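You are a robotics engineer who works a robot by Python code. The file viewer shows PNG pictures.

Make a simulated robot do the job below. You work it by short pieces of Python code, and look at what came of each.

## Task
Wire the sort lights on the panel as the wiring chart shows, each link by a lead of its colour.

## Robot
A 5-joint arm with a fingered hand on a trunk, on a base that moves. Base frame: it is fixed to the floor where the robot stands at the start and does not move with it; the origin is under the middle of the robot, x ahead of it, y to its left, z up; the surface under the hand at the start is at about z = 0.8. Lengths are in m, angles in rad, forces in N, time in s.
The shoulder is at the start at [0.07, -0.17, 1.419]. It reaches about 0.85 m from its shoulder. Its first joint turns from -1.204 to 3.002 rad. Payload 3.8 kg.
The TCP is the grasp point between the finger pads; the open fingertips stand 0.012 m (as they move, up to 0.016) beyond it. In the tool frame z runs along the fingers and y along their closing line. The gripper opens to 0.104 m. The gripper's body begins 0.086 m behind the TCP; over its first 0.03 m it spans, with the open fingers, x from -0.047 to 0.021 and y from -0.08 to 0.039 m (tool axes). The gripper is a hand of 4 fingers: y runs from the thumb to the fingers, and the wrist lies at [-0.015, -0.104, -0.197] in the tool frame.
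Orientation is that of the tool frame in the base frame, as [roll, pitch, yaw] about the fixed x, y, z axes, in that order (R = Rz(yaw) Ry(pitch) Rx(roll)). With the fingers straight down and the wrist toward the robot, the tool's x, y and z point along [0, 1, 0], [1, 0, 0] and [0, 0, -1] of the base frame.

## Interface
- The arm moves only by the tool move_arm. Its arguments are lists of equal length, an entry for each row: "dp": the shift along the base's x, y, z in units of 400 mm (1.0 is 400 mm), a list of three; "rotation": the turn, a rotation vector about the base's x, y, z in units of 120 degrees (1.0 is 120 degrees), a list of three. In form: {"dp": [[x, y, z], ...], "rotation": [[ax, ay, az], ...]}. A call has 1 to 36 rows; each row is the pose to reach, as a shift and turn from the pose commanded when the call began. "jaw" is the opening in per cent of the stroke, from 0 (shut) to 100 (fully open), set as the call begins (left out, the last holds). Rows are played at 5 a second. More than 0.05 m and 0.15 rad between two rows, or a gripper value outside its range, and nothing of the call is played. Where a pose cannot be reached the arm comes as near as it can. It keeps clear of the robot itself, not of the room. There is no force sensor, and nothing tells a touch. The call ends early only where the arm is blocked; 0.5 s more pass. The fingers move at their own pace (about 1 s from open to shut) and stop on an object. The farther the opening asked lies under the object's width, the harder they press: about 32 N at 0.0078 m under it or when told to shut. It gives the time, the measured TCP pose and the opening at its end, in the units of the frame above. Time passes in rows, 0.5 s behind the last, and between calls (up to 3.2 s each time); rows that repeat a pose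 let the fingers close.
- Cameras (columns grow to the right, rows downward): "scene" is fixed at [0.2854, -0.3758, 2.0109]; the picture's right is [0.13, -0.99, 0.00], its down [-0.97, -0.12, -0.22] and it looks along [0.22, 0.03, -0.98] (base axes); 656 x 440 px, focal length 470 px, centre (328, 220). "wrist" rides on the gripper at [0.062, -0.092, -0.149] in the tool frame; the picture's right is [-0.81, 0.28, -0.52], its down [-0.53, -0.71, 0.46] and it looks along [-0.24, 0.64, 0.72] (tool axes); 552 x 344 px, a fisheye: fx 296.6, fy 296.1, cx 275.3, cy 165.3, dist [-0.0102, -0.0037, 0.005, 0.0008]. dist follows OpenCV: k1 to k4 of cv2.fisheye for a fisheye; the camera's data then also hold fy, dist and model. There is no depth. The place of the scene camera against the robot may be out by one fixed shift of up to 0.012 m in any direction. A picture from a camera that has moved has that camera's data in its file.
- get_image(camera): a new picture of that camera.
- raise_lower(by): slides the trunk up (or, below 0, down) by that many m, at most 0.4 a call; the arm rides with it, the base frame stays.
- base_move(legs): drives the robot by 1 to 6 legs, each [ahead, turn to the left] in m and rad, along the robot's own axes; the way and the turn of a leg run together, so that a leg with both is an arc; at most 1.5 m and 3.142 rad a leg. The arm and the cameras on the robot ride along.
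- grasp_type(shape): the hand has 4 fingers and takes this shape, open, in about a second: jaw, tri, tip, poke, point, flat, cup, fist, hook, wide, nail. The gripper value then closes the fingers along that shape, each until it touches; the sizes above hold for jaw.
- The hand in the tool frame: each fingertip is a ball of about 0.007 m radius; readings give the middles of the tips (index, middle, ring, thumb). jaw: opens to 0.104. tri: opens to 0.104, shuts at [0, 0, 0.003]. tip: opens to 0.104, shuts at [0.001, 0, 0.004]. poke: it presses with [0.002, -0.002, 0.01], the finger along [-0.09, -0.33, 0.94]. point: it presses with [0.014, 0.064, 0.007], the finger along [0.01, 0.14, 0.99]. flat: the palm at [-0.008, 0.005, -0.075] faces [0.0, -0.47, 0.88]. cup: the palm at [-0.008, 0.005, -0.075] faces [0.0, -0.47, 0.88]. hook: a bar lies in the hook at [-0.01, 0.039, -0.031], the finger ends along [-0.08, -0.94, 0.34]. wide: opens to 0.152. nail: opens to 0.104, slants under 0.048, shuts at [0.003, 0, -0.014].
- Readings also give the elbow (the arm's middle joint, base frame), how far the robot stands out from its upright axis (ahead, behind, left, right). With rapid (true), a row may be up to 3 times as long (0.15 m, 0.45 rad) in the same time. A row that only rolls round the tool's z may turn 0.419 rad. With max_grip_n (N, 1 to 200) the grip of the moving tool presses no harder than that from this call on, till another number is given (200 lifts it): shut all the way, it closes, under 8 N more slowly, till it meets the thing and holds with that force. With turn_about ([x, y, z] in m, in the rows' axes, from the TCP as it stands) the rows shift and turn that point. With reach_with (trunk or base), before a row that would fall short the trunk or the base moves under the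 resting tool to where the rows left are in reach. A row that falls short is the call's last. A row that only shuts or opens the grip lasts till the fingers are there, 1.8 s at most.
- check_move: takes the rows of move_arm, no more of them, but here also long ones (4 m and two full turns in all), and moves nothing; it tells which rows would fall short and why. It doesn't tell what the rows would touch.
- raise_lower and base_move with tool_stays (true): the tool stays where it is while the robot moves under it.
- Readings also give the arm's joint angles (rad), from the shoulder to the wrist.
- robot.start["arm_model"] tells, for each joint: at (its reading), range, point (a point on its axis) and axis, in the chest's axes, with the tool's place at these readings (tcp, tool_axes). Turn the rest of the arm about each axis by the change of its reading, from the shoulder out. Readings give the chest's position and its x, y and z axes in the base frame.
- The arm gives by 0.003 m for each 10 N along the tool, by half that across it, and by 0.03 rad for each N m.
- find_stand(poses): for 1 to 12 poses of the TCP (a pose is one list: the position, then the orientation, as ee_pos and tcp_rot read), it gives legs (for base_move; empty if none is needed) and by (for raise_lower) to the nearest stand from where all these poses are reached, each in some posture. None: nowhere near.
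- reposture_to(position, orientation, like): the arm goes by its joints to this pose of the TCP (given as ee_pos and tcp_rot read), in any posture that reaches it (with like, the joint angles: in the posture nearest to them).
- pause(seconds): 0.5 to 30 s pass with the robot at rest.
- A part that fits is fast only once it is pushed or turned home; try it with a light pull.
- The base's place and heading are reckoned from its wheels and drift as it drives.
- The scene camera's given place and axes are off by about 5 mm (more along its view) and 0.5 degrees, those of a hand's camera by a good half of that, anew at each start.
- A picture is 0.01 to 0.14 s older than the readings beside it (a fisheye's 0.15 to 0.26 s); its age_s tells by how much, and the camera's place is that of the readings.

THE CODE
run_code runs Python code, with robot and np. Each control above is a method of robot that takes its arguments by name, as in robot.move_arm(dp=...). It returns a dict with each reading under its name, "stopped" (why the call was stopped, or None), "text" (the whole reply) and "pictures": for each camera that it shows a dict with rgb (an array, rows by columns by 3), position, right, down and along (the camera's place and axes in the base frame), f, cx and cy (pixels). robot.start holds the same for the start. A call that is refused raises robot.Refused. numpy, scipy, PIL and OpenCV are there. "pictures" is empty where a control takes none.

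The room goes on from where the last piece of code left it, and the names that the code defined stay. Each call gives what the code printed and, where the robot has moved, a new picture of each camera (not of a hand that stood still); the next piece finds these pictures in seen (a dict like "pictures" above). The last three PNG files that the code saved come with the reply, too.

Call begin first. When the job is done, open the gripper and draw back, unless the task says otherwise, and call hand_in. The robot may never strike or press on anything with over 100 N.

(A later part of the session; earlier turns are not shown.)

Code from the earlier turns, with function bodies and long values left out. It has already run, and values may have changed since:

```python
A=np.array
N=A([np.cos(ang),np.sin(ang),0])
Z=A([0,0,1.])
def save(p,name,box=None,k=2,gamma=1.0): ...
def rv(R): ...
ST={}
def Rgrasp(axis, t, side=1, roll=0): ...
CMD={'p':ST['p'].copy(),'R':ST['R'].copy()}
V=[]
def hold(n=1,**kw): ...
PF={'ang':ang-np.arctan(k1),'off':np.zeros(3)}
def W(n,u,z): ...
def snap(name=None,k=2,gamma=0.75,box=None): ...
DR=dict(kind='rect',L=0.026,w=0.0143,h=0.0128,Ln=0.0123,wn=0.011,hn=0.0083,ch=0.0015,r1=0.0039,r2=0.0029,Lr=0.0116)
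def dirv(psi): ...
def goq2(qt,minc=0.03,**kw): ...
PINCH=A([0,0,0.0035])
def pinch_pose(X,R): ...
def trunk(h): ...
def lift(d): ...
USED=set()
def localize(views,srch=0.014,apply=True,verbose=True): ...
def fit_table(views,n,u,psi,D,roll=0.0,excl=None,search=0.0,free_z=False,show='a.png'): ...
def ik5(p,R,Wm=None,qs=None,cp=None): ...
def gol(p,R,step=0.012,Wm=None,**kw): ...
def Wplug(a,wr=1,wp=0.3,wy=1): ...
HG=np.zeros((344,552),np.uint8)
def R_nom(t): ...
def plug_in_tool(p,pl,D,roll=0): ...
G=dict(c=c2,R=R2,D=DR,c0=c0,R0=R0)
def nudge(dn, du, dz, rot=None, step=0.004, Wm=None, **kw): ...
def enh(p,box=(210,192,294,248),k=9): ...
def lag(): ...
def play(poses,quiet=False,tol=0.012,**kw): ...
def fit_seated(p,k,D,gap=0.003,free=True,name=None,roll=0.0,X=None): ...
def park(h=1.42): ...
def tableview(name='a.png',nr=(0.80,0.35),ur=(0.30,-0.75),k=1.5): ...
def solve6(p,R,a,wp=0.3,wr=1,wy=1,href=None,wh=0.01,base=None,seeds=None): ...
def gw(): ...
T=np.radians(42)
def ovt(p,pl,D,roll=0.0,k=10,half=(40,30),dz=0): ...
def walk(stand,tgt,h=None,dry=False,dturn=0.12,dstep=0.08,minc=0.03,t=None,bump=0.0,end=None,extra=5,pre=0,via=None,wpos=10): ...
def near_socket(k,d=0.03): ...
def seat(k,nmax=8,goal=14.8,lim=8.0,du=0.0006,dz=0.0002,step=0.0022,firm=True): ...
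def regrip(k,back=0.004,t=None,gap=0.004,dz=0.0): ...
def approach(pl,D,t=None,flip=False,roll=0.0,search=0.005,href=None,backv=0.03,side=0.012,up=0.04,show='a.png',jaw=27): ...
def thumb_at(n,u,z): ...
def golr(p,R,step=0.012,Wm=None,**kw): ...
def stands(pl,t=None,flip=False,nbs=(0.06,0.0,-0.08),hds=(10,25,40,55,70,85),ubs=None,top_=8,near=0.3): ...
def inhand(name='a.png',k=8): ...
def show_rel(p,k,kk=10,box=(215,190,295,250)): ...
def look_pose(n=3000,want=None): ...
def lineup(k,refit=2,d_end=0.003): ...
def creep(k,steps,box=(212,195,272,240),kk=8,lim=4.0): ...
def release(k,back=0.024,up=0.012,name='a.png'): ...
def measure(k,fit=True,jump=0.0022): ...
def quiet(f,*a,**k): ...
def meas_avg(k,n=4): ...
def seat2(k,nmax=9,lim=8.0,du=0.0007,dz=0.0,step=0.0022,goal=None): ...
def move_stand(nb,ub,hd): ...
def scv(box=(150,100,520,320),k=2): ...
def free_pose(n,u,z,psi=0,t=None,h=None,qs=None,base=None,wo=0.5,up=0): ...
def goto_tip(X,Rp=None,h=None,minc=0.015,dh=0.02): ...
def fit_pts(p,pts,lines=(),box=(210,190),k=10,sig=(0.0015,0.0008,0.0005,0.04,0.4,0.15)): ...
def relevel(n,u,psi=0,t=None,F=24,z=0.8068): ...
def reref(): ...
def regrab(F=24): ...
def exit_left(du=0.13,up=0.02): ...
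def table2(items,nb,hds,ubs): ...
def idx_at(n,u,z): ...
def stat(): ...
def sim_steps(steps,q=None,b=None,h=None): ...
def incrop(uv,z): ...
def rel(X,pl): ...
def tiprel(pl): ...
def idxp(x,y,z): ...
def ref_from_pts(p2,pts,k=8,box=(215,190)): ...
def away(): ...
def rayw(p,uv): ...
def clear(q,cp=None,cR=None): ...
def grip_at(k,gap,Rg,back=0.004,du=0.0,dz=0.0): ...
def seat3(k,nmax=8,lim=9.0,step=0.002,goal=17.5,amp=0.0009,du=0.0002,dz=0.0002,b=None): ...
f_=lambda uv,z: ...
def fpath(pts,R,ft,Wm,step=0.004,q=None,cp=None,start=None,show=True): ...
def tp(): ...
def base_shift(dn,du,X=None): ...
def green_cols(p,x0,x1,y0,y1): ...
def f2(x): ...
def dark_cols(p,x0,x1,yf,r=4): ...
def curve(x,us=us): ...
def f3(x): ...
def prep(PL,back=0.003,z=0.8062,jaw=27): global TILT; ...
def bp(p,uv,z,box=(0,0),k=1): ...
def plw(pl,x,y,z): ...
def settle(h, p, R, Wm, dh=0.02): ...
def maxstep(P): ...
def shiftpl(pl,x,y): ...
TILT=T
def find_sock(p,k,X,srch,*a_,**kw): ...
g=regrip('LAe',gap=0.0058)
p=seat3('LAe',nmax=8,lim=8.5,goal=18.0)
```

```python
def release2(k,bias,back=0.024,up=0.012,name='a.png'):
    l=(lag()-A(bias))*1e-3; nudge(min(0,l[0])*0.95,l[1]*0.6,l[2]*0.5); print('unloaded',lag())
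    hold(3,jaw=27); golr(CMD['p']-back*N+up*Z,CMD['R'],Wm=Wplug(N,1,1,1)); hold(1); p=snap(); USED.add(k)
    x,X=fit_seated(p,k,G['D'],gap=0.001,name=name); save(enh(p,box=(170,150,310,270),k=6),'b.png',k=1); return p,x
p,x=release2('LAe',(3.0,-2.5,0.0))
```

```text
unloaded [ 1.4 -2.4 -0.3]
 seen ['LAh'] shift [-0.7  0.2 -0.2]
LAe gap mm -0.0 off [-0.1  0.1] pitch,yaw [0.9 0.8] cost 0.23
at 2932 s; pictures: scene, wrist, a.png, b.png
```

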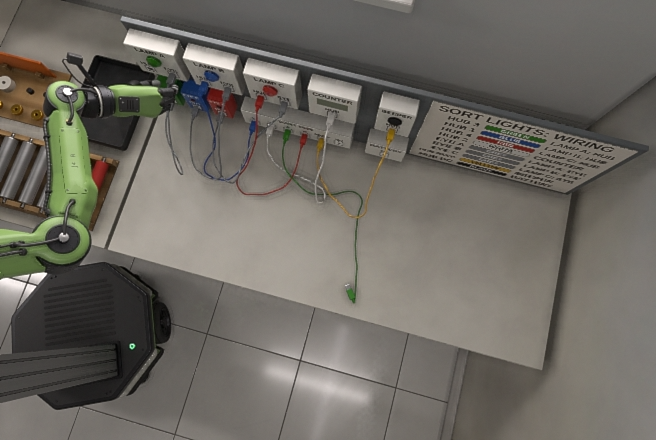

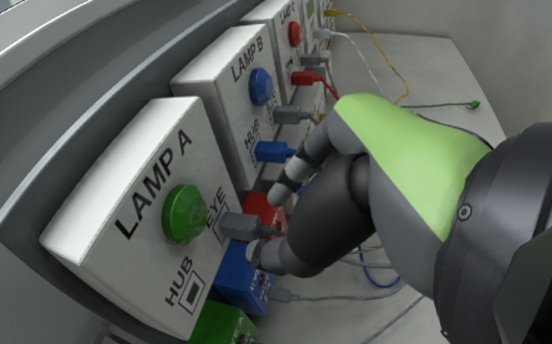

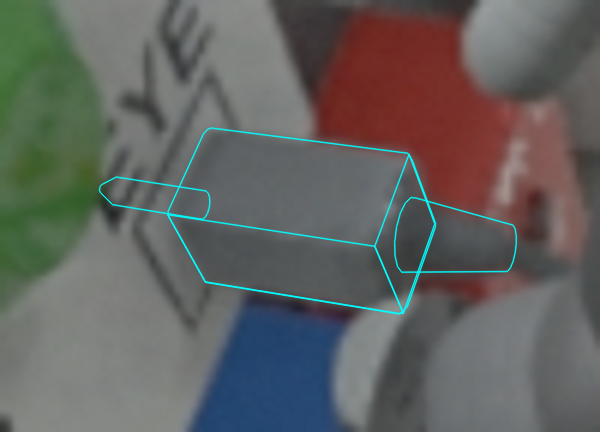

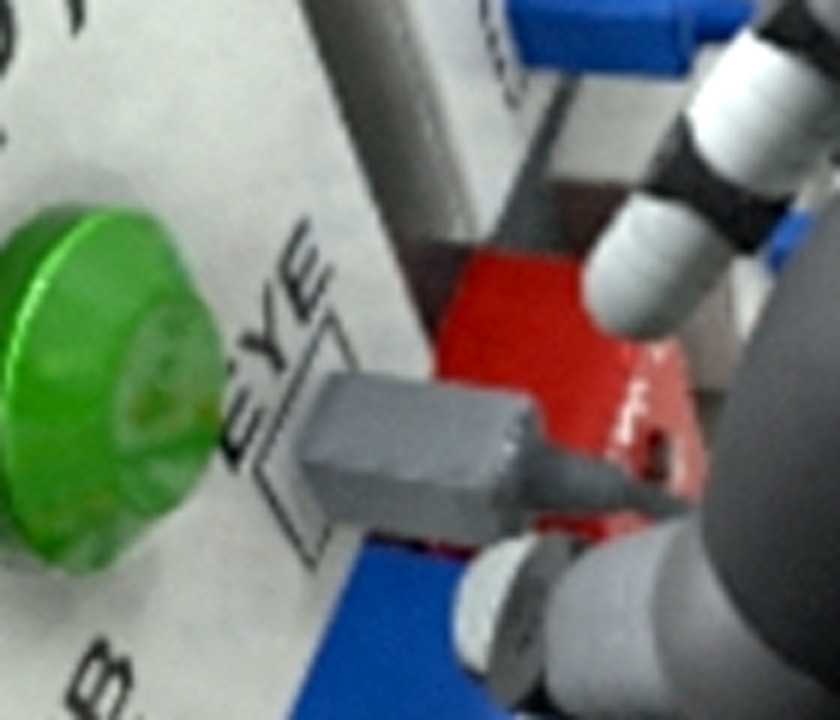

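```python
golr(CMD['p']+0.015*Z,CMD['R'],Wm=Wplug(N,1,1,1)); print(away()); stat(); sc=tableview('a.png',nr=(0.80,0.35),ur=(0.32,-0.52),k=1.6)
sc=tableview('b.png',nr=(0.48,0.35),ur=(-0.30,-0.46),k=5)
```

```text
True
tool [0.473 0.497 1.112] base [0.057 0.518 1.45 ] 25.3 gw 0.0297
at 2943 s; pictures: scene, wrist, a.png, b.png
```

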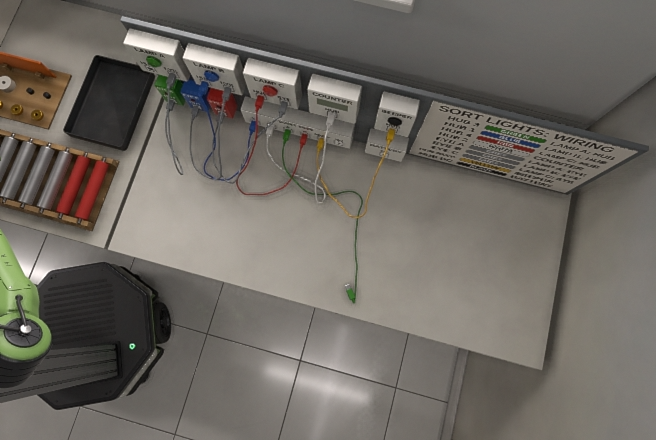

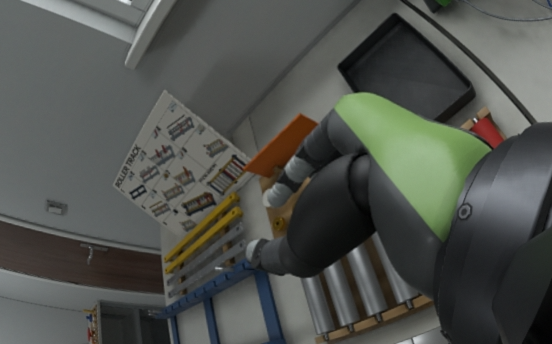

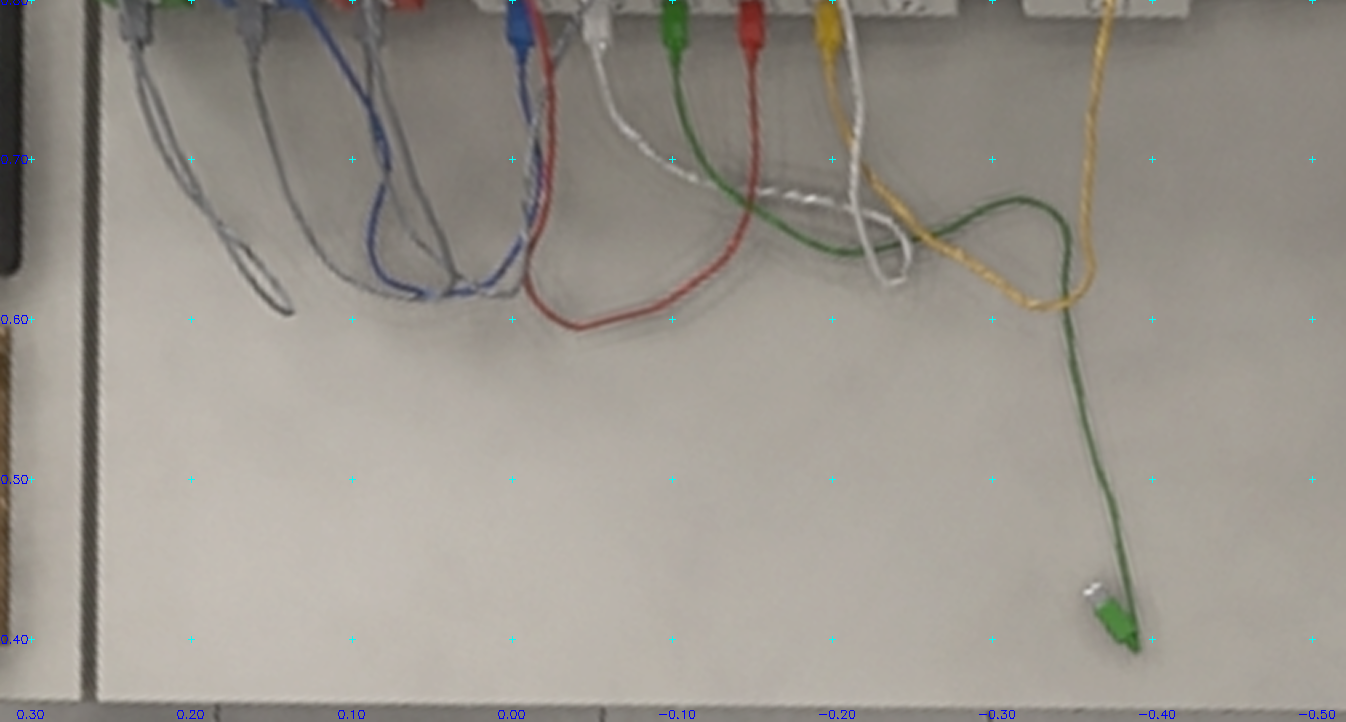

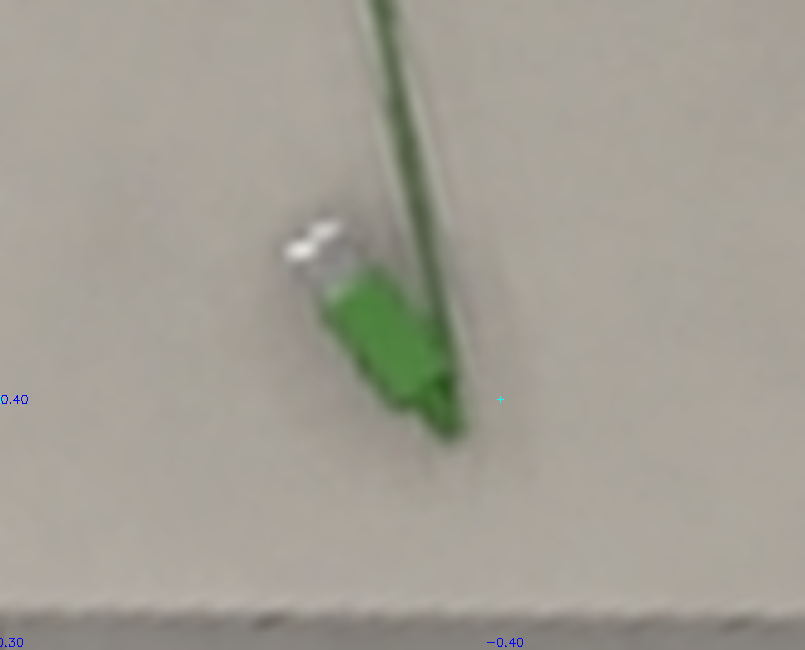

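```python
for nb in (-0.08,-0.16):
    print('nb',nb); table2([(0.42,-0.37,70),(0.395,-0.365,84)],nb,(25,40,55),(-0.25,-0.15,-0.05,0.05))
```

```text
nb -0.08
25 -0.25 h 1.25 q [-0.59, 0.82, 2.0, -0.5, 1.84] e [0, 0, 0] c [0.3, 0.16] | h 1.23 q [-0.72, 1.07, 2.04, -0.3, 1.94] e [0, 0, 0] c [0.32, 0.12]
25 -0.15 h 1.34 q [-0.59, 0.8, 1.54, -0.03, 1.82] e [0, 0, 0] c [0.3, 0.26] | h 1.30 q [-0.74, 1.0, 1.62, 0.12, 1.87] e [0, 0, 0] c [0.32, 0.22]
25 -0.05 h 1.35 q [-0.6, 0.89, 1.21, 0.3, 1.91] e [0, 0, 0] c [0.3, 0.34] | h 1.31 q [-0.73, 1.04, 1.27, 0.48, 1.9] e [0, 0, 0] c [0.32, 0.31]
25 0.05 h 1.32 q [-0.61, 1.0, 0.91, 0.61, 2.02] e [0, 0, 0] c [0.3, 0.34] | h 1.28 q [-0.72, 1.11, 0.91, 0.83, 1.97] e [0, 0, 0] c [0.32, 0.31]
40 -0.25 h 1.48 q [-0.35, 0.48, 0.92, 0.27, 1.63] e [4, 0, 4] c [0.3, 0.3] | h 1.43 q [-0.54, 0.57, 1.21, 0.25, 1.59] e [0, 0, 0] c [0.32, 0.25]
40 -0.15 h 1.48 q [-0.29, 0.55, 0.52, 0.63, 1.69] e [1, -1, 2] c [0.3, 0.33] | h 1.43 q [-0.56, 0.66, 0.92, 0.55, 1.68] e [0, 0, 0] c [0.32, 0.31]
40 -0.05 h 1.44 q [-0.32, 0.66, 0.3, 0.85, 1.79] e [0, 0, 0] c [0.3, 0.34] | h 1.40 q [-0.57, 0.76, 0.62, 0.86, 1.79] e [0, 0, 0] c [0.32, 0.31]
40 0.05 h 1.35 q [-0.41, 0.82, 0.13, 1.09, 1.97] e [0, 0, 0] c [0.3, 0.34] | h 1.32 q [-0.59, 0.89, 0.28, 1.22, 1.91] e [0, 0, 0] c [0.32, 0.31]
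55 -0.25 h 1.48 q [-0.49, 0.57, 0.74, 0.48, 1.92] e [12, 0, 10] c [0.3, 0.3] | h 1.48 q [-0.43, 0.52, 0.56, 0.75, 1.7] e [4, -3, 6] c [0.32, 0.29]
55 -0.15 h 1.48 q [-0.29, 0.57, 0.08, 0.88, 1.87] e [8, 3, 5] c [0.3, 0.33] | h 1.46 q [-0.33, 0.56, 0.08, 1.06, 1.72] e [3, 1, 2] c [0.32, 0.31]
55 -0.05 h 1.42 q [-0.47, 0.68, 0.08, 0.99, 2.02] e [10, 5, 4] c [0.3, 0.33] | h 1.39 q [-0.53, 0.69, 0.08, 1.19, 1.88] e [6, 3, 3] c [0.32, 0.31]
55 0.05 h 1.34 q [-0.69, 0.8, 0.08, 1.05, 2.2] e [13, 11, 2] c [0.31, 0.35] | h 1.31 q [-0.77, 0.83, 0.08, 1.25, 2.04] e [12, 10, 2] c [0.33, 0.33]
nb -0.16
25 -0.25 h 1.12 q [-0.63, 1.54, 2.13, -0.6, 2.56] e [0, 0, 0] c [0.3, 0.13] | h 1.15 q [-0.66, 1.46, 2.02, -0.3, 2.33] e [0, 0, 0] c [0.32, 0.12]
25 -0.15 h 1.23 q [-0.62, 1.18, 1.71, -0.19, 2.2] e [0, 0, 0] c [0.3, 0.22] | h 1.23 q [-0.69, 1.27, 1.64, 0.08, 2.14] e [0, 0, 0] c [0.32, 0.22]
25 -0.05 h 1.26 q [-0.62, 1.15, 1.34, 0.18, 2.17] e [0, 0, 0] c [0.3, 0.32] | h 1.25 q [-0.69, 1.25, 1.29, 0.44, 2.11] e [0, 0, 0] c [0.32, 0.31]
25 0.05 h 1.24 q [-0.62, 1.22, 0.99, 0.53, 2.23] e [0, 0, 0] c [0.3, 0.34] | h 1.21 q [-0.69, 1.3, 0.92, 0.8, 2.16] e [0, 0, 0] c [0.32, 0.31]
40 -0.25 h 1.46 q [-0.19, 0.52, 0.79, 0.24, 1.64] e [0, 0, 0] c [0.3, 0.32] | h 1.35 q [-0.58, 0.83, 1.42, 0.07, 1.85] e [0, 0, 0] c [0.32, 0.21]
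40 -0.15 h 1.43 q [-0.33, 0.68, 0.78, 0.38, 1.82] e [0, 0, 0] c [0.3, 0.34] | h 1.37 q [-0.58, 0.86, 1.07, 0.42, 1.88] e [0, 0, 0] c [0.32, 0.31]
40 -0.05 h 1.38 q [-0.41, 0.82, 0.6, 0.62, 1.97] e [0, 0, 0] c [0.3, 0.34] | h 1.34 q [-0.59, 0.93, 0.74, 0.76, 1.95] e [0, 0, 0] c [0.32, 0.31]
40 0.05 h 1.30 q [-0.48, 0.97, 0.34, 0.92, 2.12] e [0, 0, 0] c [0.3, 0.34] | h 1.26 q [-0.6, 1.05, 0.36, 1.14, 2.07] e [0, 0, 0] c [0.32, 0.31]
55 -0.25 h 1.48 q [-0.06, 0.56, 0.08, 0.74, 1.79] e [3, -1, 4] c [0.3, 0.32] | h 1.48 q [-0.21, 0.57, 0.3, 0.74, 1.69] e [0, 0, 0] c [0.32, 0.31]
55 -0.15 h 1.44 q [-0.22, 0.66, 0.08, 0.82, 1.92] e [4, 1, 2] c [0.3, 0.33] | h 1.43 q [-0.31, 0.67, 0.15, 0.98, 1.81] e [0, 0, 0] c [0.32, 0.31]
55 -0.05 h 1.38 q [-0.42, 0.79, 0.08, 0.94, 2.11] e [6, 4, 2] c [0.3, 0.34] | h 1.35 q [-0.49, 0.82, 0.08, 1.16, 1.99] e [3, 2, 1] c [0.32, 0.31]
55 0.05 h 1.29 q [-0.68, 0.93, 0.08, 1.0, 2.32] e [10, 10, -1] c [0.3, 0.36] | h 1.27 q [-0.75, 0.95, 0.08, 1.18, 2.17] e [10, 11, -1] c [0.33, 0.34]
at 2943 s; pictures: none, as the robot has not moved
```

```python
print(move_stand(-0.08,-0.08,28))
a=dirv(np.radians(72)); Rd=Rgrasp(a,T); Wd=Wplug(a,1,0.5,0.3)
pg,_=pinch_pose(W(0.411,-0.377,0.809),Rd); _,h,q,er=solve6(pg,Rd,a,href=1.33,wh=0.01); print(h,np.round(q,2),er)
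cp=ST['cp'].copy(); cp[2]=h; qA=ik5(pg+0.045*Z-0.03*a-0.012*Rd[:,1],Rd,Wd,qs=q,cp=cp)
trunk(1.47); print(goq2(qA,minc=0.04,jaw=45)); trunk(h); hold(2); stat(); print(tp())
p=snap(); save(enh(p,box=(190,150,330,290),k=7),'a.png',k=1)
```

```text
localize: too few 0
stand [-0.081 -0.067  1.47 ] 27.3
False
1.3699018511716208 [-0.59  0.84  1.14  0.36  1.86] [ 0.0001 -0.0001  0.0001]
True
tool [ 0.391 -0.404  0.856] base [-0.081 -0.068  1.369] 27.3 gw 0.0464
[[ 0.4205 -0.4039  0.8533]
 [ 0.3593 -0.3984  0.8541]]
at 2964 s; pictures: scene, wrist, a.png
```

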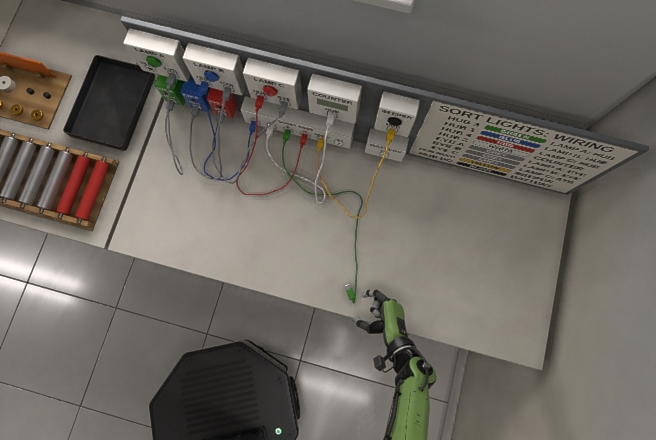

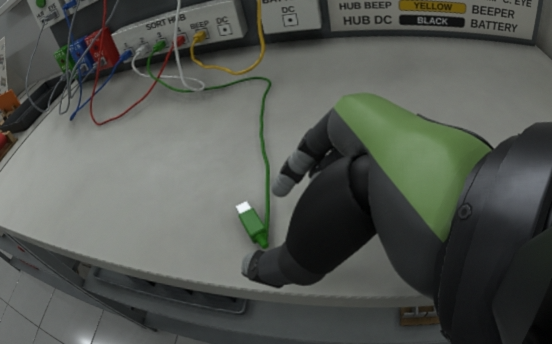

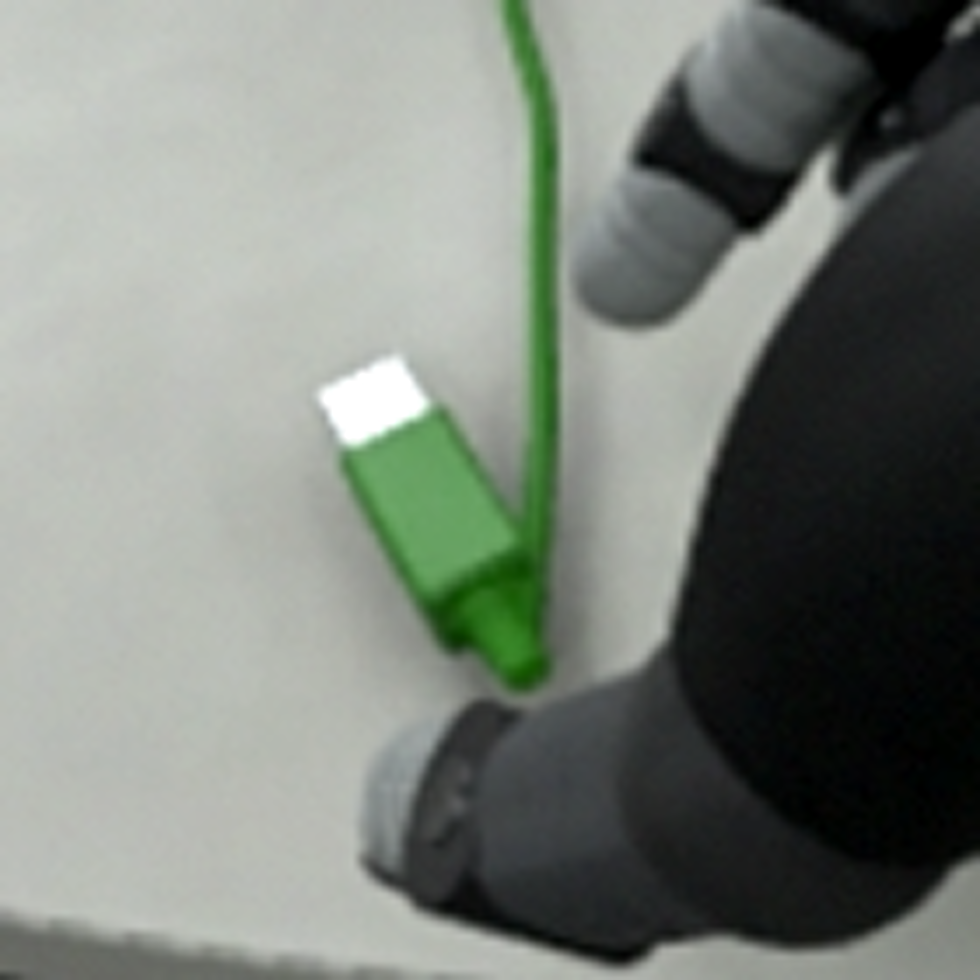

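```python
x=localize([p],0.02); 
if x is not None: localize([p],0.004)
p['PF']=(PF['ang'],PF['off'].copy())
G['D']=DR; G['pl']=(0.411,-0.377,34)
PL=ref_from_pts(p,[('tff',(443,408)),('tfn',(341,454)),('trf',(521,543)),('trn',(427,604))],k=7,box=A((190,150)))
pl=fit_table([p],*PL,DR,search=0.001,show=None)
print([rel(bp(p,u_,z_,(190,150),7),A(PL)).tolist() for u_,z_ in (((538,560),0.807),((541,450),0.806),((543,350),0.805),((545,250),0.8045),((544,130),0.804))])
save(np.vstack([ovt(p,PL,DR,0,k=6,half=(50,32)),ovt(p,PL,DR,np.pi/2,k=6,half=(50,32))]),'a.png',k=1)
```

```text
localize: too few 0
[ 0.4168 -0.3725 37.3465] [-0.5 -1.7 -0.8 -0.5  1.8  1.  -0.7  0.8]
plug [ 0.4167 -0.3724  0.8074] 36.8 cost 0.05
[[-10.1, -7.7], [4.9, -15.2], [19.7, -22.5], [35.4, -30.4], [56.3, -40.4]]
at 2964 s; pictures: a.png
```

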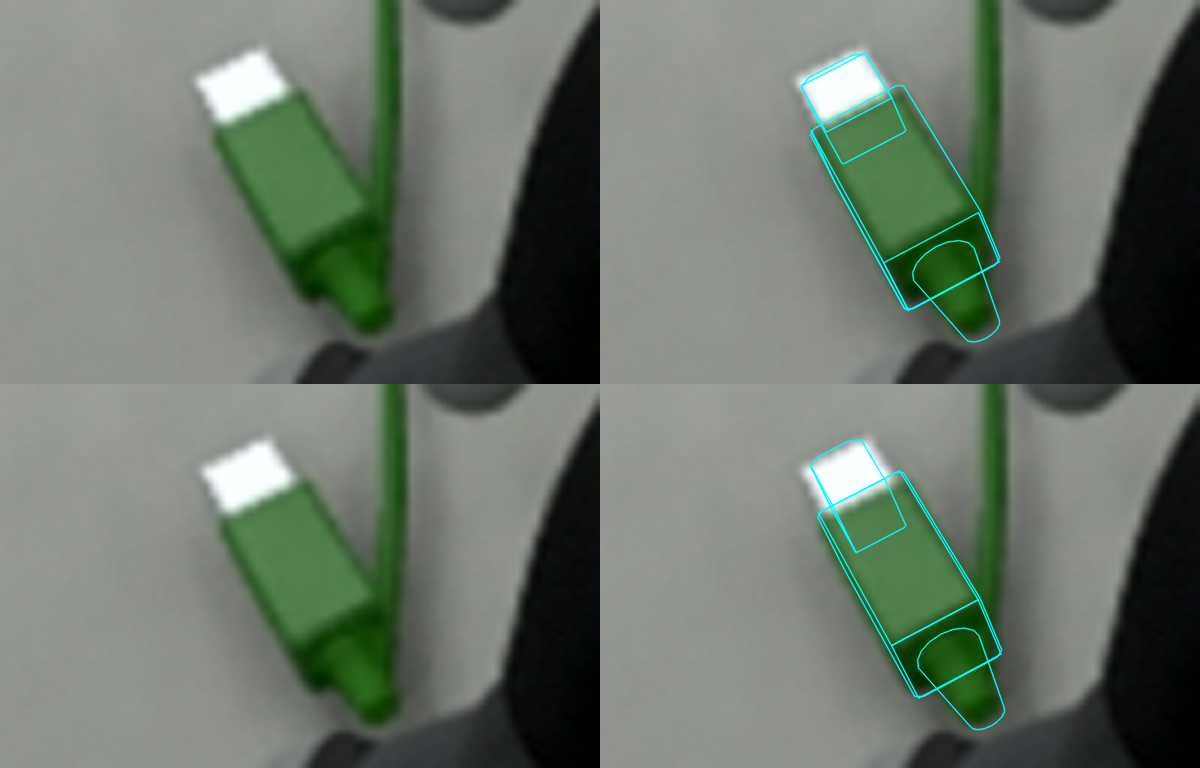

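```python
PL=pl; ft=A(ST['r']['fingertips'][0]); X=plw(PL,0.022,-0.0145,0.8092)
P_=fpath([X+0.028*Z,X+0.012*Z],Rd,ft,Wd,step=0.005); print(maxstep(P_))
if maxstep(P_)[1]<0.14:
    play(P_); hold(1); tiprel(PL); print(lag())
    p=snap(); pl2=fit_table([p],*PL,DR,search=0.002,excl=HG,show=None); save(ovt(p,pl2,DR,0,k=6,half=(50,50)),'a.png',k=1); tiprel(pl2)
```

```text
[ 0.443 -0.371  0.837] [-0.66  0.93  1.25  0.36  1.9 ] err 0.0 deg [0. 0. 5.] thumb [ 0.383 -0.358  0.838] wrist [ 0.28 -0.49  0.98]
[ 0.443 -0.371  0.821] [-0.62  0.87  1.22  0.32  1.87] err 0.0 deg [0. 0. 2.] thumb [ 0.384 -0.355  0.822] wrist [ 0.27 -0.48  0.96]
(np.float64(0.0053), np.float64(0.015))
tips rel [array([ 23.2, -16.4]), array([-14.8,  31.9])] z [0.8225 0.8227] gw 0.0464
[ 2.1 -0.7  1.2]
plug [ 0.4179 -0.3723  0.8074] 37.4 cost 0.12
tips rel [array([ 22.1, -16. ]), array([-15.4,  32.6])] z [0.8225 0.8227] gw 0.0464
at 2968 s; pictures: scene, wrist, a.png
```

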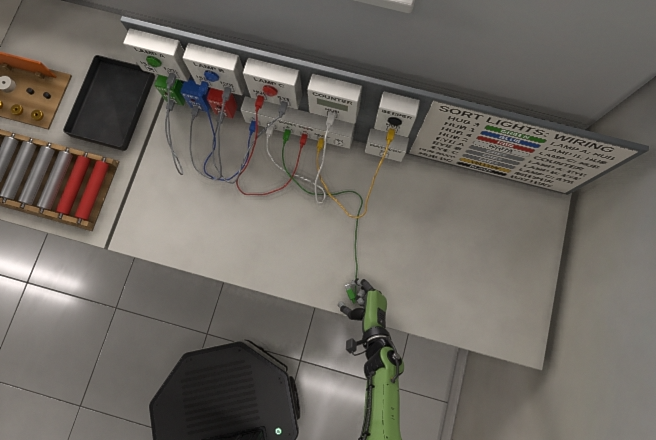

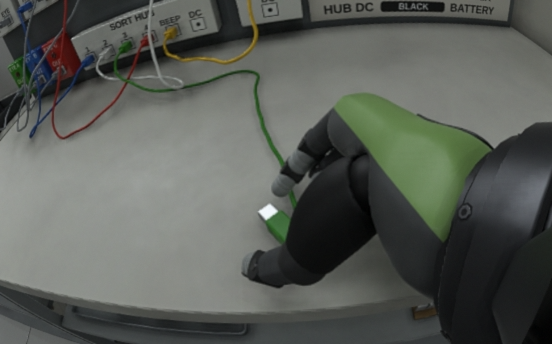

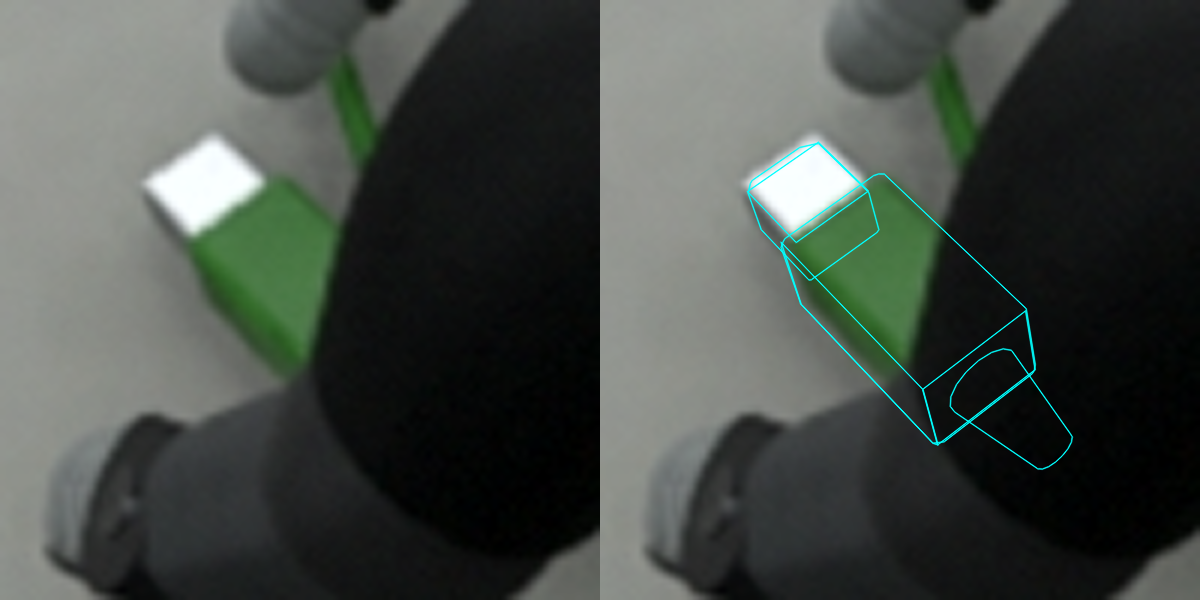

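```python
PL=pl2; off=ST['p']-CMD['p']; ims=[]
for x_,y_ in ((0.0215,-0.0142),(0.022,0.0),(0.0205,0.0124),(0.016,0.0235)):
    P_=fpath([plw(PL,x_,y_,0.809)-off*0.8],Rd,ft,Wd,step=0.003,show=False); play(P_); hold(1); tiprel(PL); p=snap(); ims.append(enh(p,box=(215,160,335,280),k=3))
save(np.hstack(ims),'a.png',k=1)
```

```text
tips rel [array([ 22.1, -15.5]), array([-14.4,  35.2])] z [0.8095 0.8098] gw 0.0475
tips rel [array([23. ,  0.6]), array([-13.7,  49.8])] z [0.8098 0.8096] gw 0.0464
tips rel [array([18.2, 15.1]), array([-15.3,  58.8])] z [0.8091 0.8103] gw 0.0401
tips rel [array([18.6, 20.6]), array([-19.8,  68.5])] z [0.8091 0.8094] gw 0.0464
at 2977 s; pictures: scene, wrist, a.png
```

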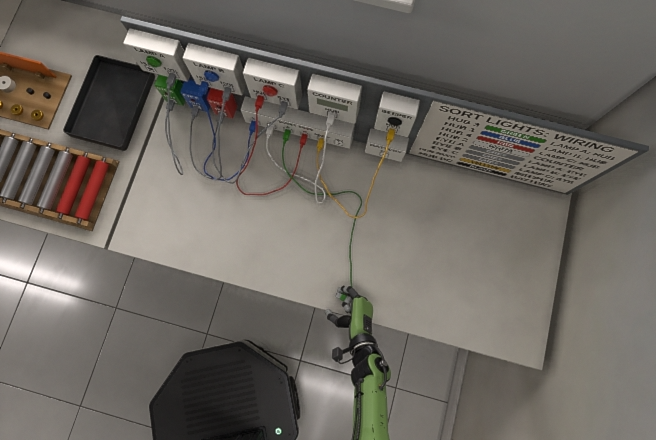

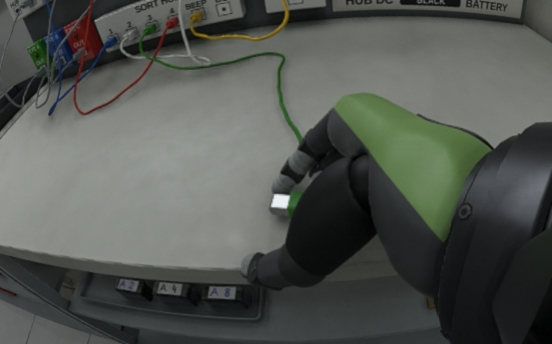

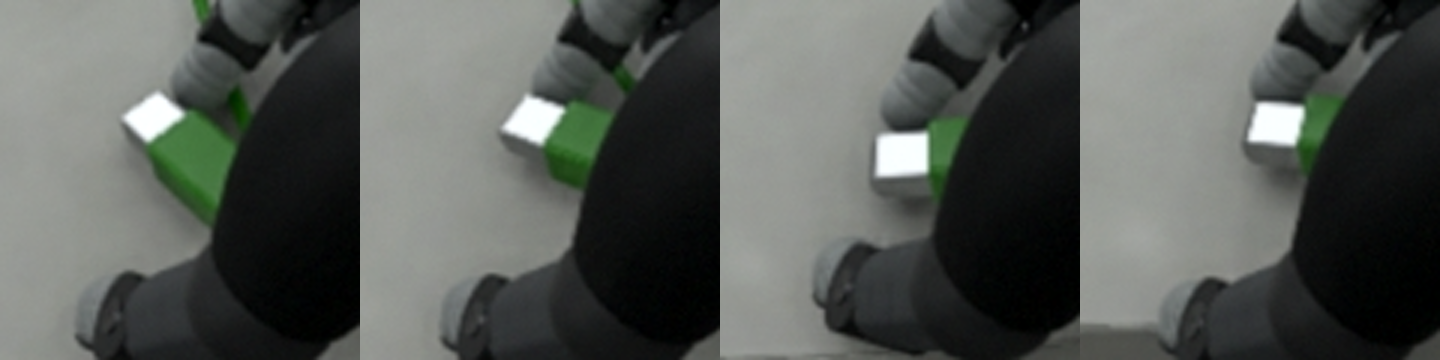

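```python
P_=fpath([plw(PL,0.020,0.019,0.811)-off*0.8,plw(PL,0.020,0.019,0.835)],Rd,ft,Wd,step=0.005,show=False); play(P_); lift(0.03)
pl=approach((0.402,-0.363,80),DR,backv=0.03,jaw=30,search=0.005,href=1.35); print(pl); stat()
p=V[-1]; save(enh(p,box=(190,130,350,300),k=5),'b.png',k=1)
```

```text
h 1.342 [-0.68  0.93  1.25  0.4   1.87] err deg [-0.  0. -0.]
plug [ 0.4007 -0.3618  0.8074] 79.5 cost 0.27
(np.float64(0.4006917291881541), np.float64(-0.3617733253998368), np.float64(79.49941372193081))
tool [ 0.386 -0.396  0.851] base [-0.081 -0.068  1.339] 27.3 gw 0.0294
at 2985 s; pictures: scene, wrist, a.png, b.png
```

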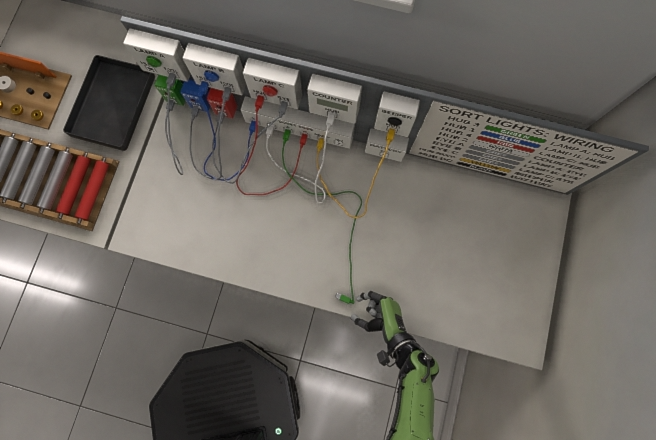

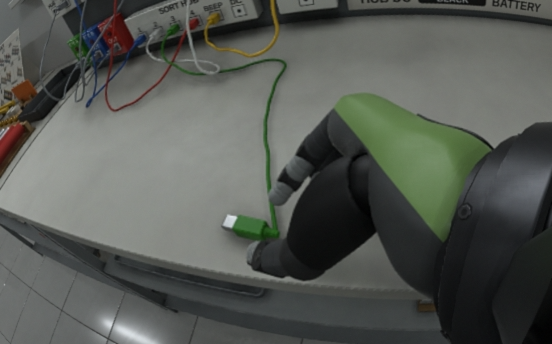

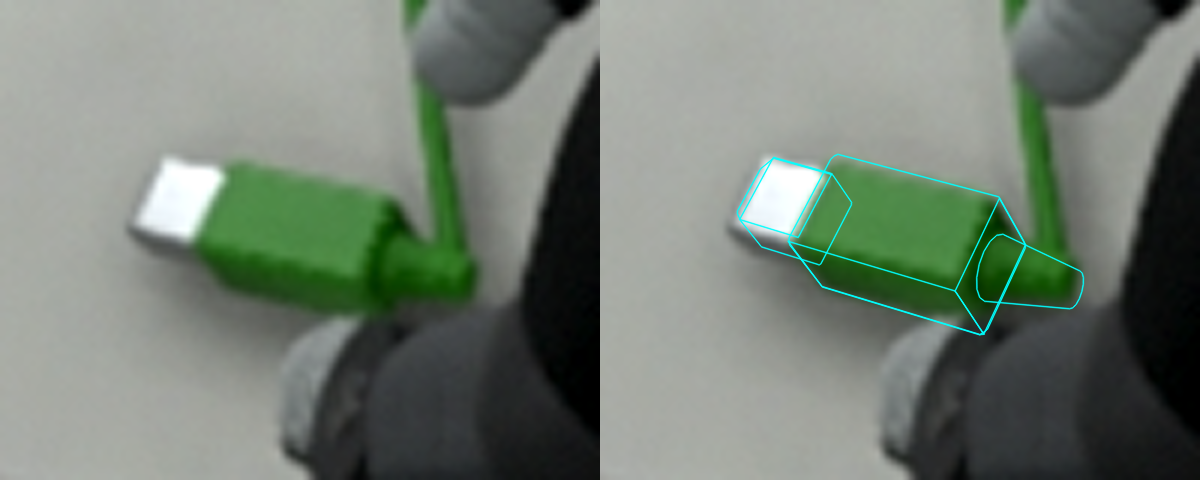

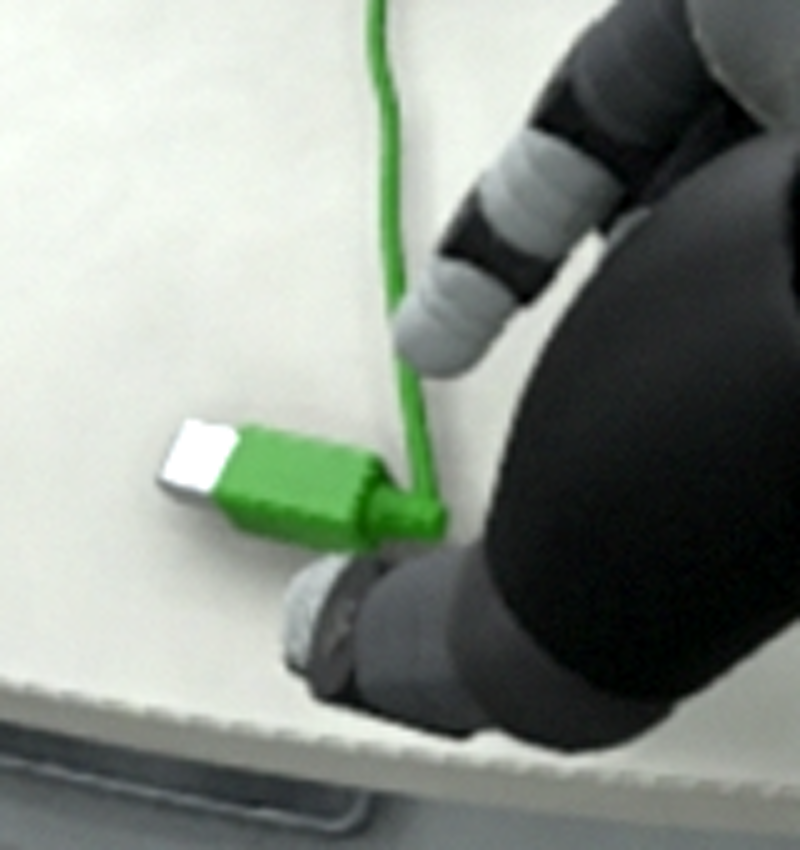

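```python
cl=prep(shiftpl(pl,0.0003,0.0003),back=0.002,jaw=26,z=0.8062)
```

```text
down: off mm [-0.8 -1.5  1.9] deg [-0.4 -0.2  0.4] tips z [0.808  0.8103]
tips rel [array([ -0.5, -20.9]), array([-0.7, 19.7])] z [0.8086 0.8112] gw 0.0256
plug [ 0.4013 -0.3616  0.8074] 83.1 cost 0.25
centre [ 1.1  0.6 -1.6] [0.2 0.5 3.1]
at 2989 s; pictures: scene, wrist, a.png
```

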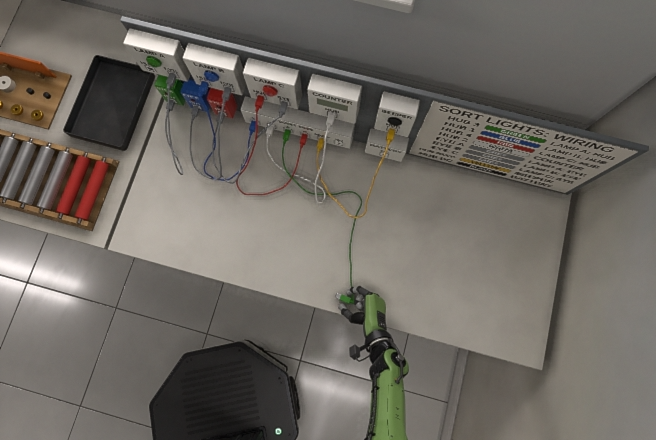

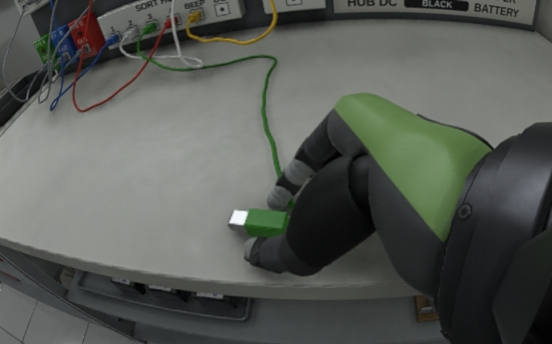

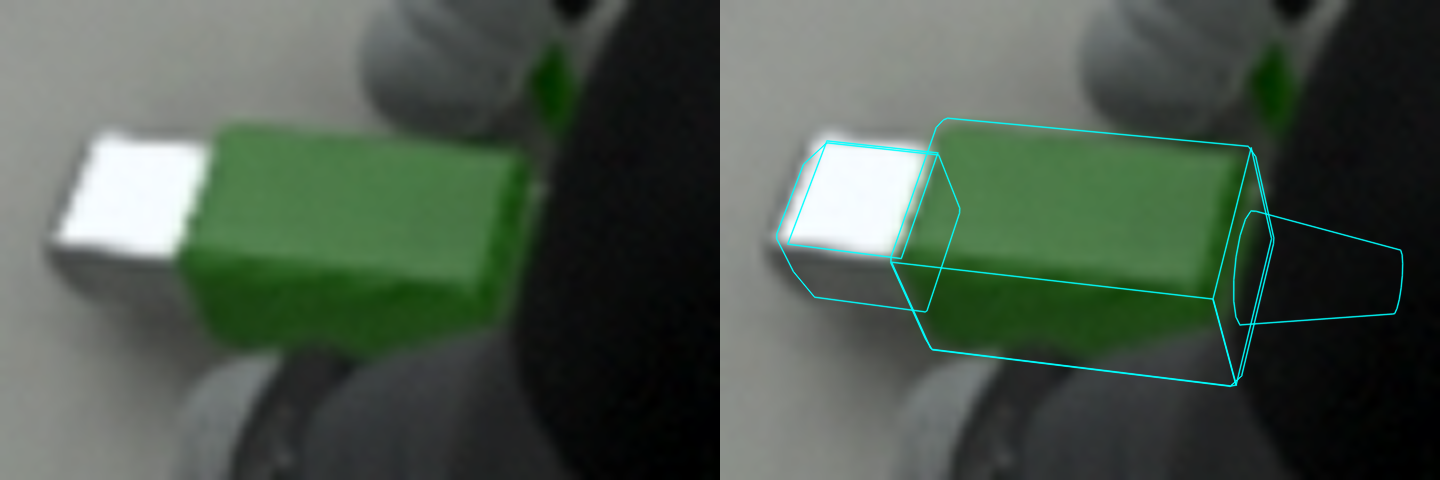

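```python
a=dirv(np.radians(82)); gol(CMD['p']-0.0012*a-0.001*Z,CMD['R'],Wm=Wplug(a,1,0.6,0.7)); hold(1); tiprel(G['pl'])
regrab(); print(gw()); lift(0.012); print(gw()); golr(CMD['p']+0.025*N+0.02*Z,CMD['R'],Wm=Wplug(a,1,0.5,0.2)); p=inhand(); print(gw(),ST['r']['fingertips'][0],ST['r']['fingertips'][3]); stat()
```

```text
tips rel [array([ -2. , -18.2]), array([ 1.6, 10. ])] z [0.8085 0.8092] gw 0.0134
grip 0.0225 0.0173 [0.0007, 0.0121, 0.0022] [0.0031, -0.0114, 0.0016]
plug [ 0.4093 -0.3653  0.8074] 110.8 cost 0.79
 table: centre [-1.2 -2.   1.3] [ 1.  -0.  31.5]
0.0085
0.0096
STOP? None err [-0.0204  0.0008 -0.0179] [ 0.0027  0.0008 -0.0062] ["out of reach, approached as far as the arm can: row 1 (row 1: the arm can't take that pose from this posture; short by 0.005 m and 0.017 rad)"]
in hand: centre [-0.9 -0.3  1.1] roll,pitch,yaw [1.3 0.6 4.1] tip [24.5  1.5  0.9] cost 0.23
0.0098 [0.0005, 0.0126, 0.0028] [0.0018, -0.0122, 0.0018]
tool [ 0.426 -0.366  0.838] base [-0.081 -0.068  1.352] 27.3 gw 0.0098
at 2996 s; pictures: scene, wrist, a.png
```

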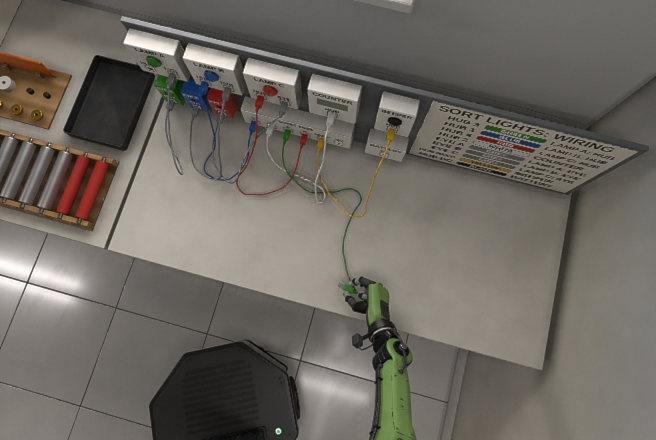

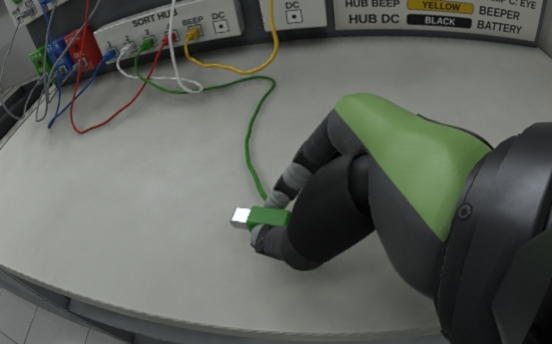

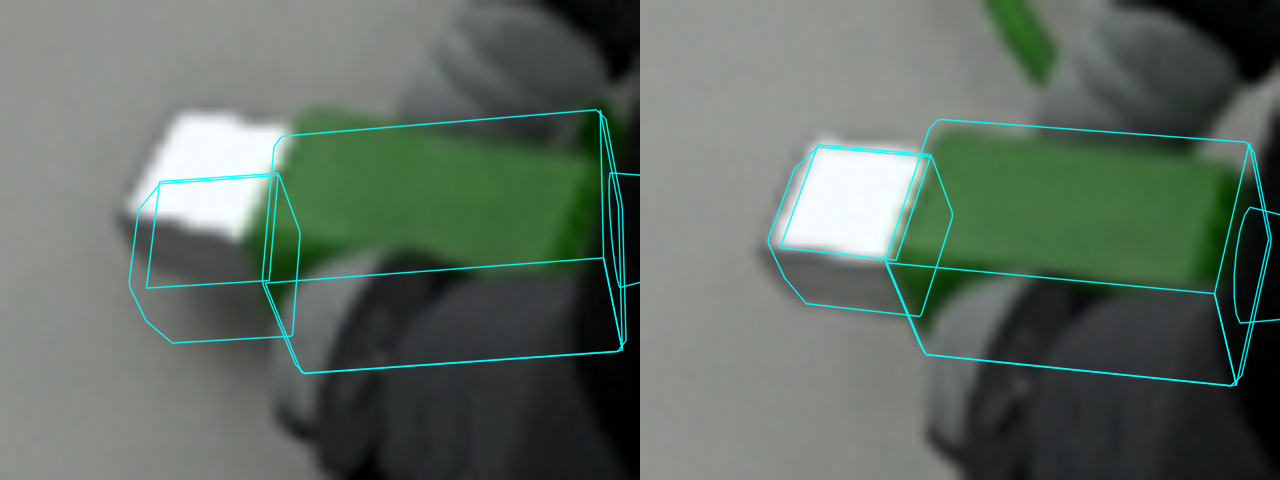

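```python
G['pl']=(0.405,-0.362,80)
plr=ref_from_pts(G['ref'],[('tff',(300,108)),('tfn',(248,238)),('trf',(590,160))])
c0,R0=plug_in_tool(G['ref'],plr,DR,0); Rn=R_nom(TILT); print(np.round(Rn.T@(c0-PINCH)*1e3,1),np.round(np.degrees(rv(Rn.T@R0)),1))
G['c0']=c0; G['R0']=R0; G['pl']=plr
p=inhand(); G['c0'],G['R0']=G['c'],G['R']
lift(0.05); print(gw())
walk((0.055,0.52,31),(0.60,0.20,1.045,0),dry=True,extra=4,pre=2,via=(-0.04,0.02),bump=0.0)
```

```text
[ 0.4078 -0.364  77.0584] [-0.4 -0.7 -2.3  0.6  2.6 -0.4]
[-0.2 -0.2  1.4] [ 1.   0.3 -2.2]
in hand: centre [-1.   0.1  1. ] roll,pitch,yaw [0.3 3.1 0.4] tip [24.4  0.3 -0.3] cost 0.16
0.0102
end h 1.471 [-0.63  1.06  1.97 -1.5   2.95] [-0.  3. -1.]
[0, 0] h 1.42 [-0.67, 0.95, 1.36, 0.15, 2.1] [0.43, -0.36, 0.89] psi 68 up -1 c 0.060
[0, 0] h 1.43 [-0.67, 0.91, 1.46, -0.06, 2.27] [0.43, -0.35, 0.9] psi 56 up -1 c 0.058
[0.0, 0.11] h 1.46 [-0.71, 0.88, 1.49, -0.3, 2.44] [0.43, -0.33, 0.9] psi 47 up -8 c 0.049
[0.0, 0.11] h 1.48 [-0.75, 0.85, 1.53, -0.56, 2.6] [0.43, -0.32, 0.9] psi 38 up -14 c 0.050
[0.0, 0.11] h 1.48 [-0.77, 0.83, 1.59, -0.85, 2.74] [0.43, -0.31, 0.9] psi 28 up -20 c 0.061
[0.0, 0.11] h 1.48 [-0.76, 0.79, 1.61, -1.13, 2.85] [0.44, -0.3, 0.9] psi 16 up -23 c 0.073
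[0.0, 0.11] h 1.48 [-0.73, 0.73, 1.58, -1.37, 2.91] [0.44, -0.29, 0.91] psi 6 up -24 c 0.080
[0.0, 0.11] h 1.48 [-0.68, 0.68, 1.5, -1.57, 2.92] [0.44, -0.28, 0.91] psi -2 up -24 c 0.074
[0.0, 0.11] h 1.48 [-0.64, 0.64, 1.4, -1.73, 2.92] [0.44, -0.27, 0.91] psi -9 up -23 c 0.067
[0.0, 0.11] h 1.47 [-0.62, 0.61, 1.29, -1.84, 2.92] [0.44, -0.26, 0.92] psi -14 up -21 c 0.062
[0.08, 0.0] h 1.47 [-0.6, 0.59, 1.2, -1.91, 2.92] [0.44, -0.21, 0.93] psi -21 up -18 c 0.067
[0.08, 0.0] h 1.48 [-0.59, 0.58, 1.13, -1.93, 2.92] [0.45, -0.16, 0.94] psi -25 up -17 c 0.073
[0.08, 0.0] h 1.48 [-0.61, 0.57, 1.07, -1.93, 2.92] [0.46, -0.12, 0.95] psi -28 up -15 c 0.084
[0.08, 0.0] h 1.48 [-0.63, 0.57, 1.01, -1.93, 2.92] [0.47, -0.07, 0.97] psi -30 up -13 c 0.096
[0.08, 0.0] h 1.48 [-0.65, 0.57, 0.97, -1.93, 2.92] [0.49, -0.03, 0.98] psi -32 up -11 c 0.105
[0.08, 0.0] h 1.48 [-0.69, 0.58, 0.93, -1.93, 2.92] [0.5, 0.02, 0.99] psi -33 up -9 c 0.078
[0.08, 0.0] h 1.47 [-0.75, 0.59, 0.91, -1.93, 2.92] [0.52, 0.06, 1.01] psi -33 up -6 c 0.065
[0.08, 0.0] h 1.46 [-0.8, 0.61, 0.9, -1.91, 2.92] [0.54, 0.11, 1.02] psi -33 up -5 c 0.070
[0.0, -0.11] h 1.47 [-0.77, 0.68, 1.03, -1.93, 2.92] [0.55, 0.11, 1.02] psi -33 up -7 c 0.080
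[0.0, -0.11] h 1.48 [-0.74, 0.75, 1.18, -1.93, 2.92] [0.56, 0.12, 1.02] psi -31 up -9 c 0.106
[0.0, -0.11] h 1.48 [-0.72, 0.82, 1.34, -1.93, 2.92] [0.56, 0.13, 1.02] psi -29 up -11 c 0.141
[0.0, -0.11] h 1.48 [-0.67, 0.87, 1.5, -1.93, 2.92] [0.57, 0.14, 1.03] psi -27 up -12 c 0.146
[0.0, -0.11] h 1.48 [-0.62, 0.91, 1.64, -1.89, 2.92] [0.57, 0.15, 1.03] psi -23 up -12 c 0.151
[0.0, -0.11] h 1.48 [-0.58, 0.94, 1.77, -1.8, 2.92] [0.57, 0.16, 1.03] psi -19 up -11 c 0.155
[0.0, -0.11] h 1.47 [-0.54, 0.97, 1.89, -1.69, 2.92] [0.58, 0.16, 1.04] psi -14 up -8 c 0.161
[0, 0] h 1.47 [-0.56, 0.99, 1.92, -1.65, 2.92] [0.58, 0.17, 1.04] psi -10 up -8 c 0.179
[0, 0] h 1.47 [-0.58, 1.01, 1.94, -1.6, 2.92] [0.59, 0.18, 1.04] psi -7 up -7 c 0.177
[0, 0] h 1.47 [-0.6, 1.03, 1.95, -1.55, 2.92] [0.59, 0.19, 1.05] psi -3 up -7 c 0.175
[0, 0] h 1.47 [-0.63, 1.06, 1.97, -1.5, 2.95] [0.6, 0.2, 1.05] psi -0 up -6 c 0.174
walk [[0.0, 0.87], [0.6, 0.0], [0.0, -0.8]] ok
at 2997 s; pictures: scene, wrist, a.png
```

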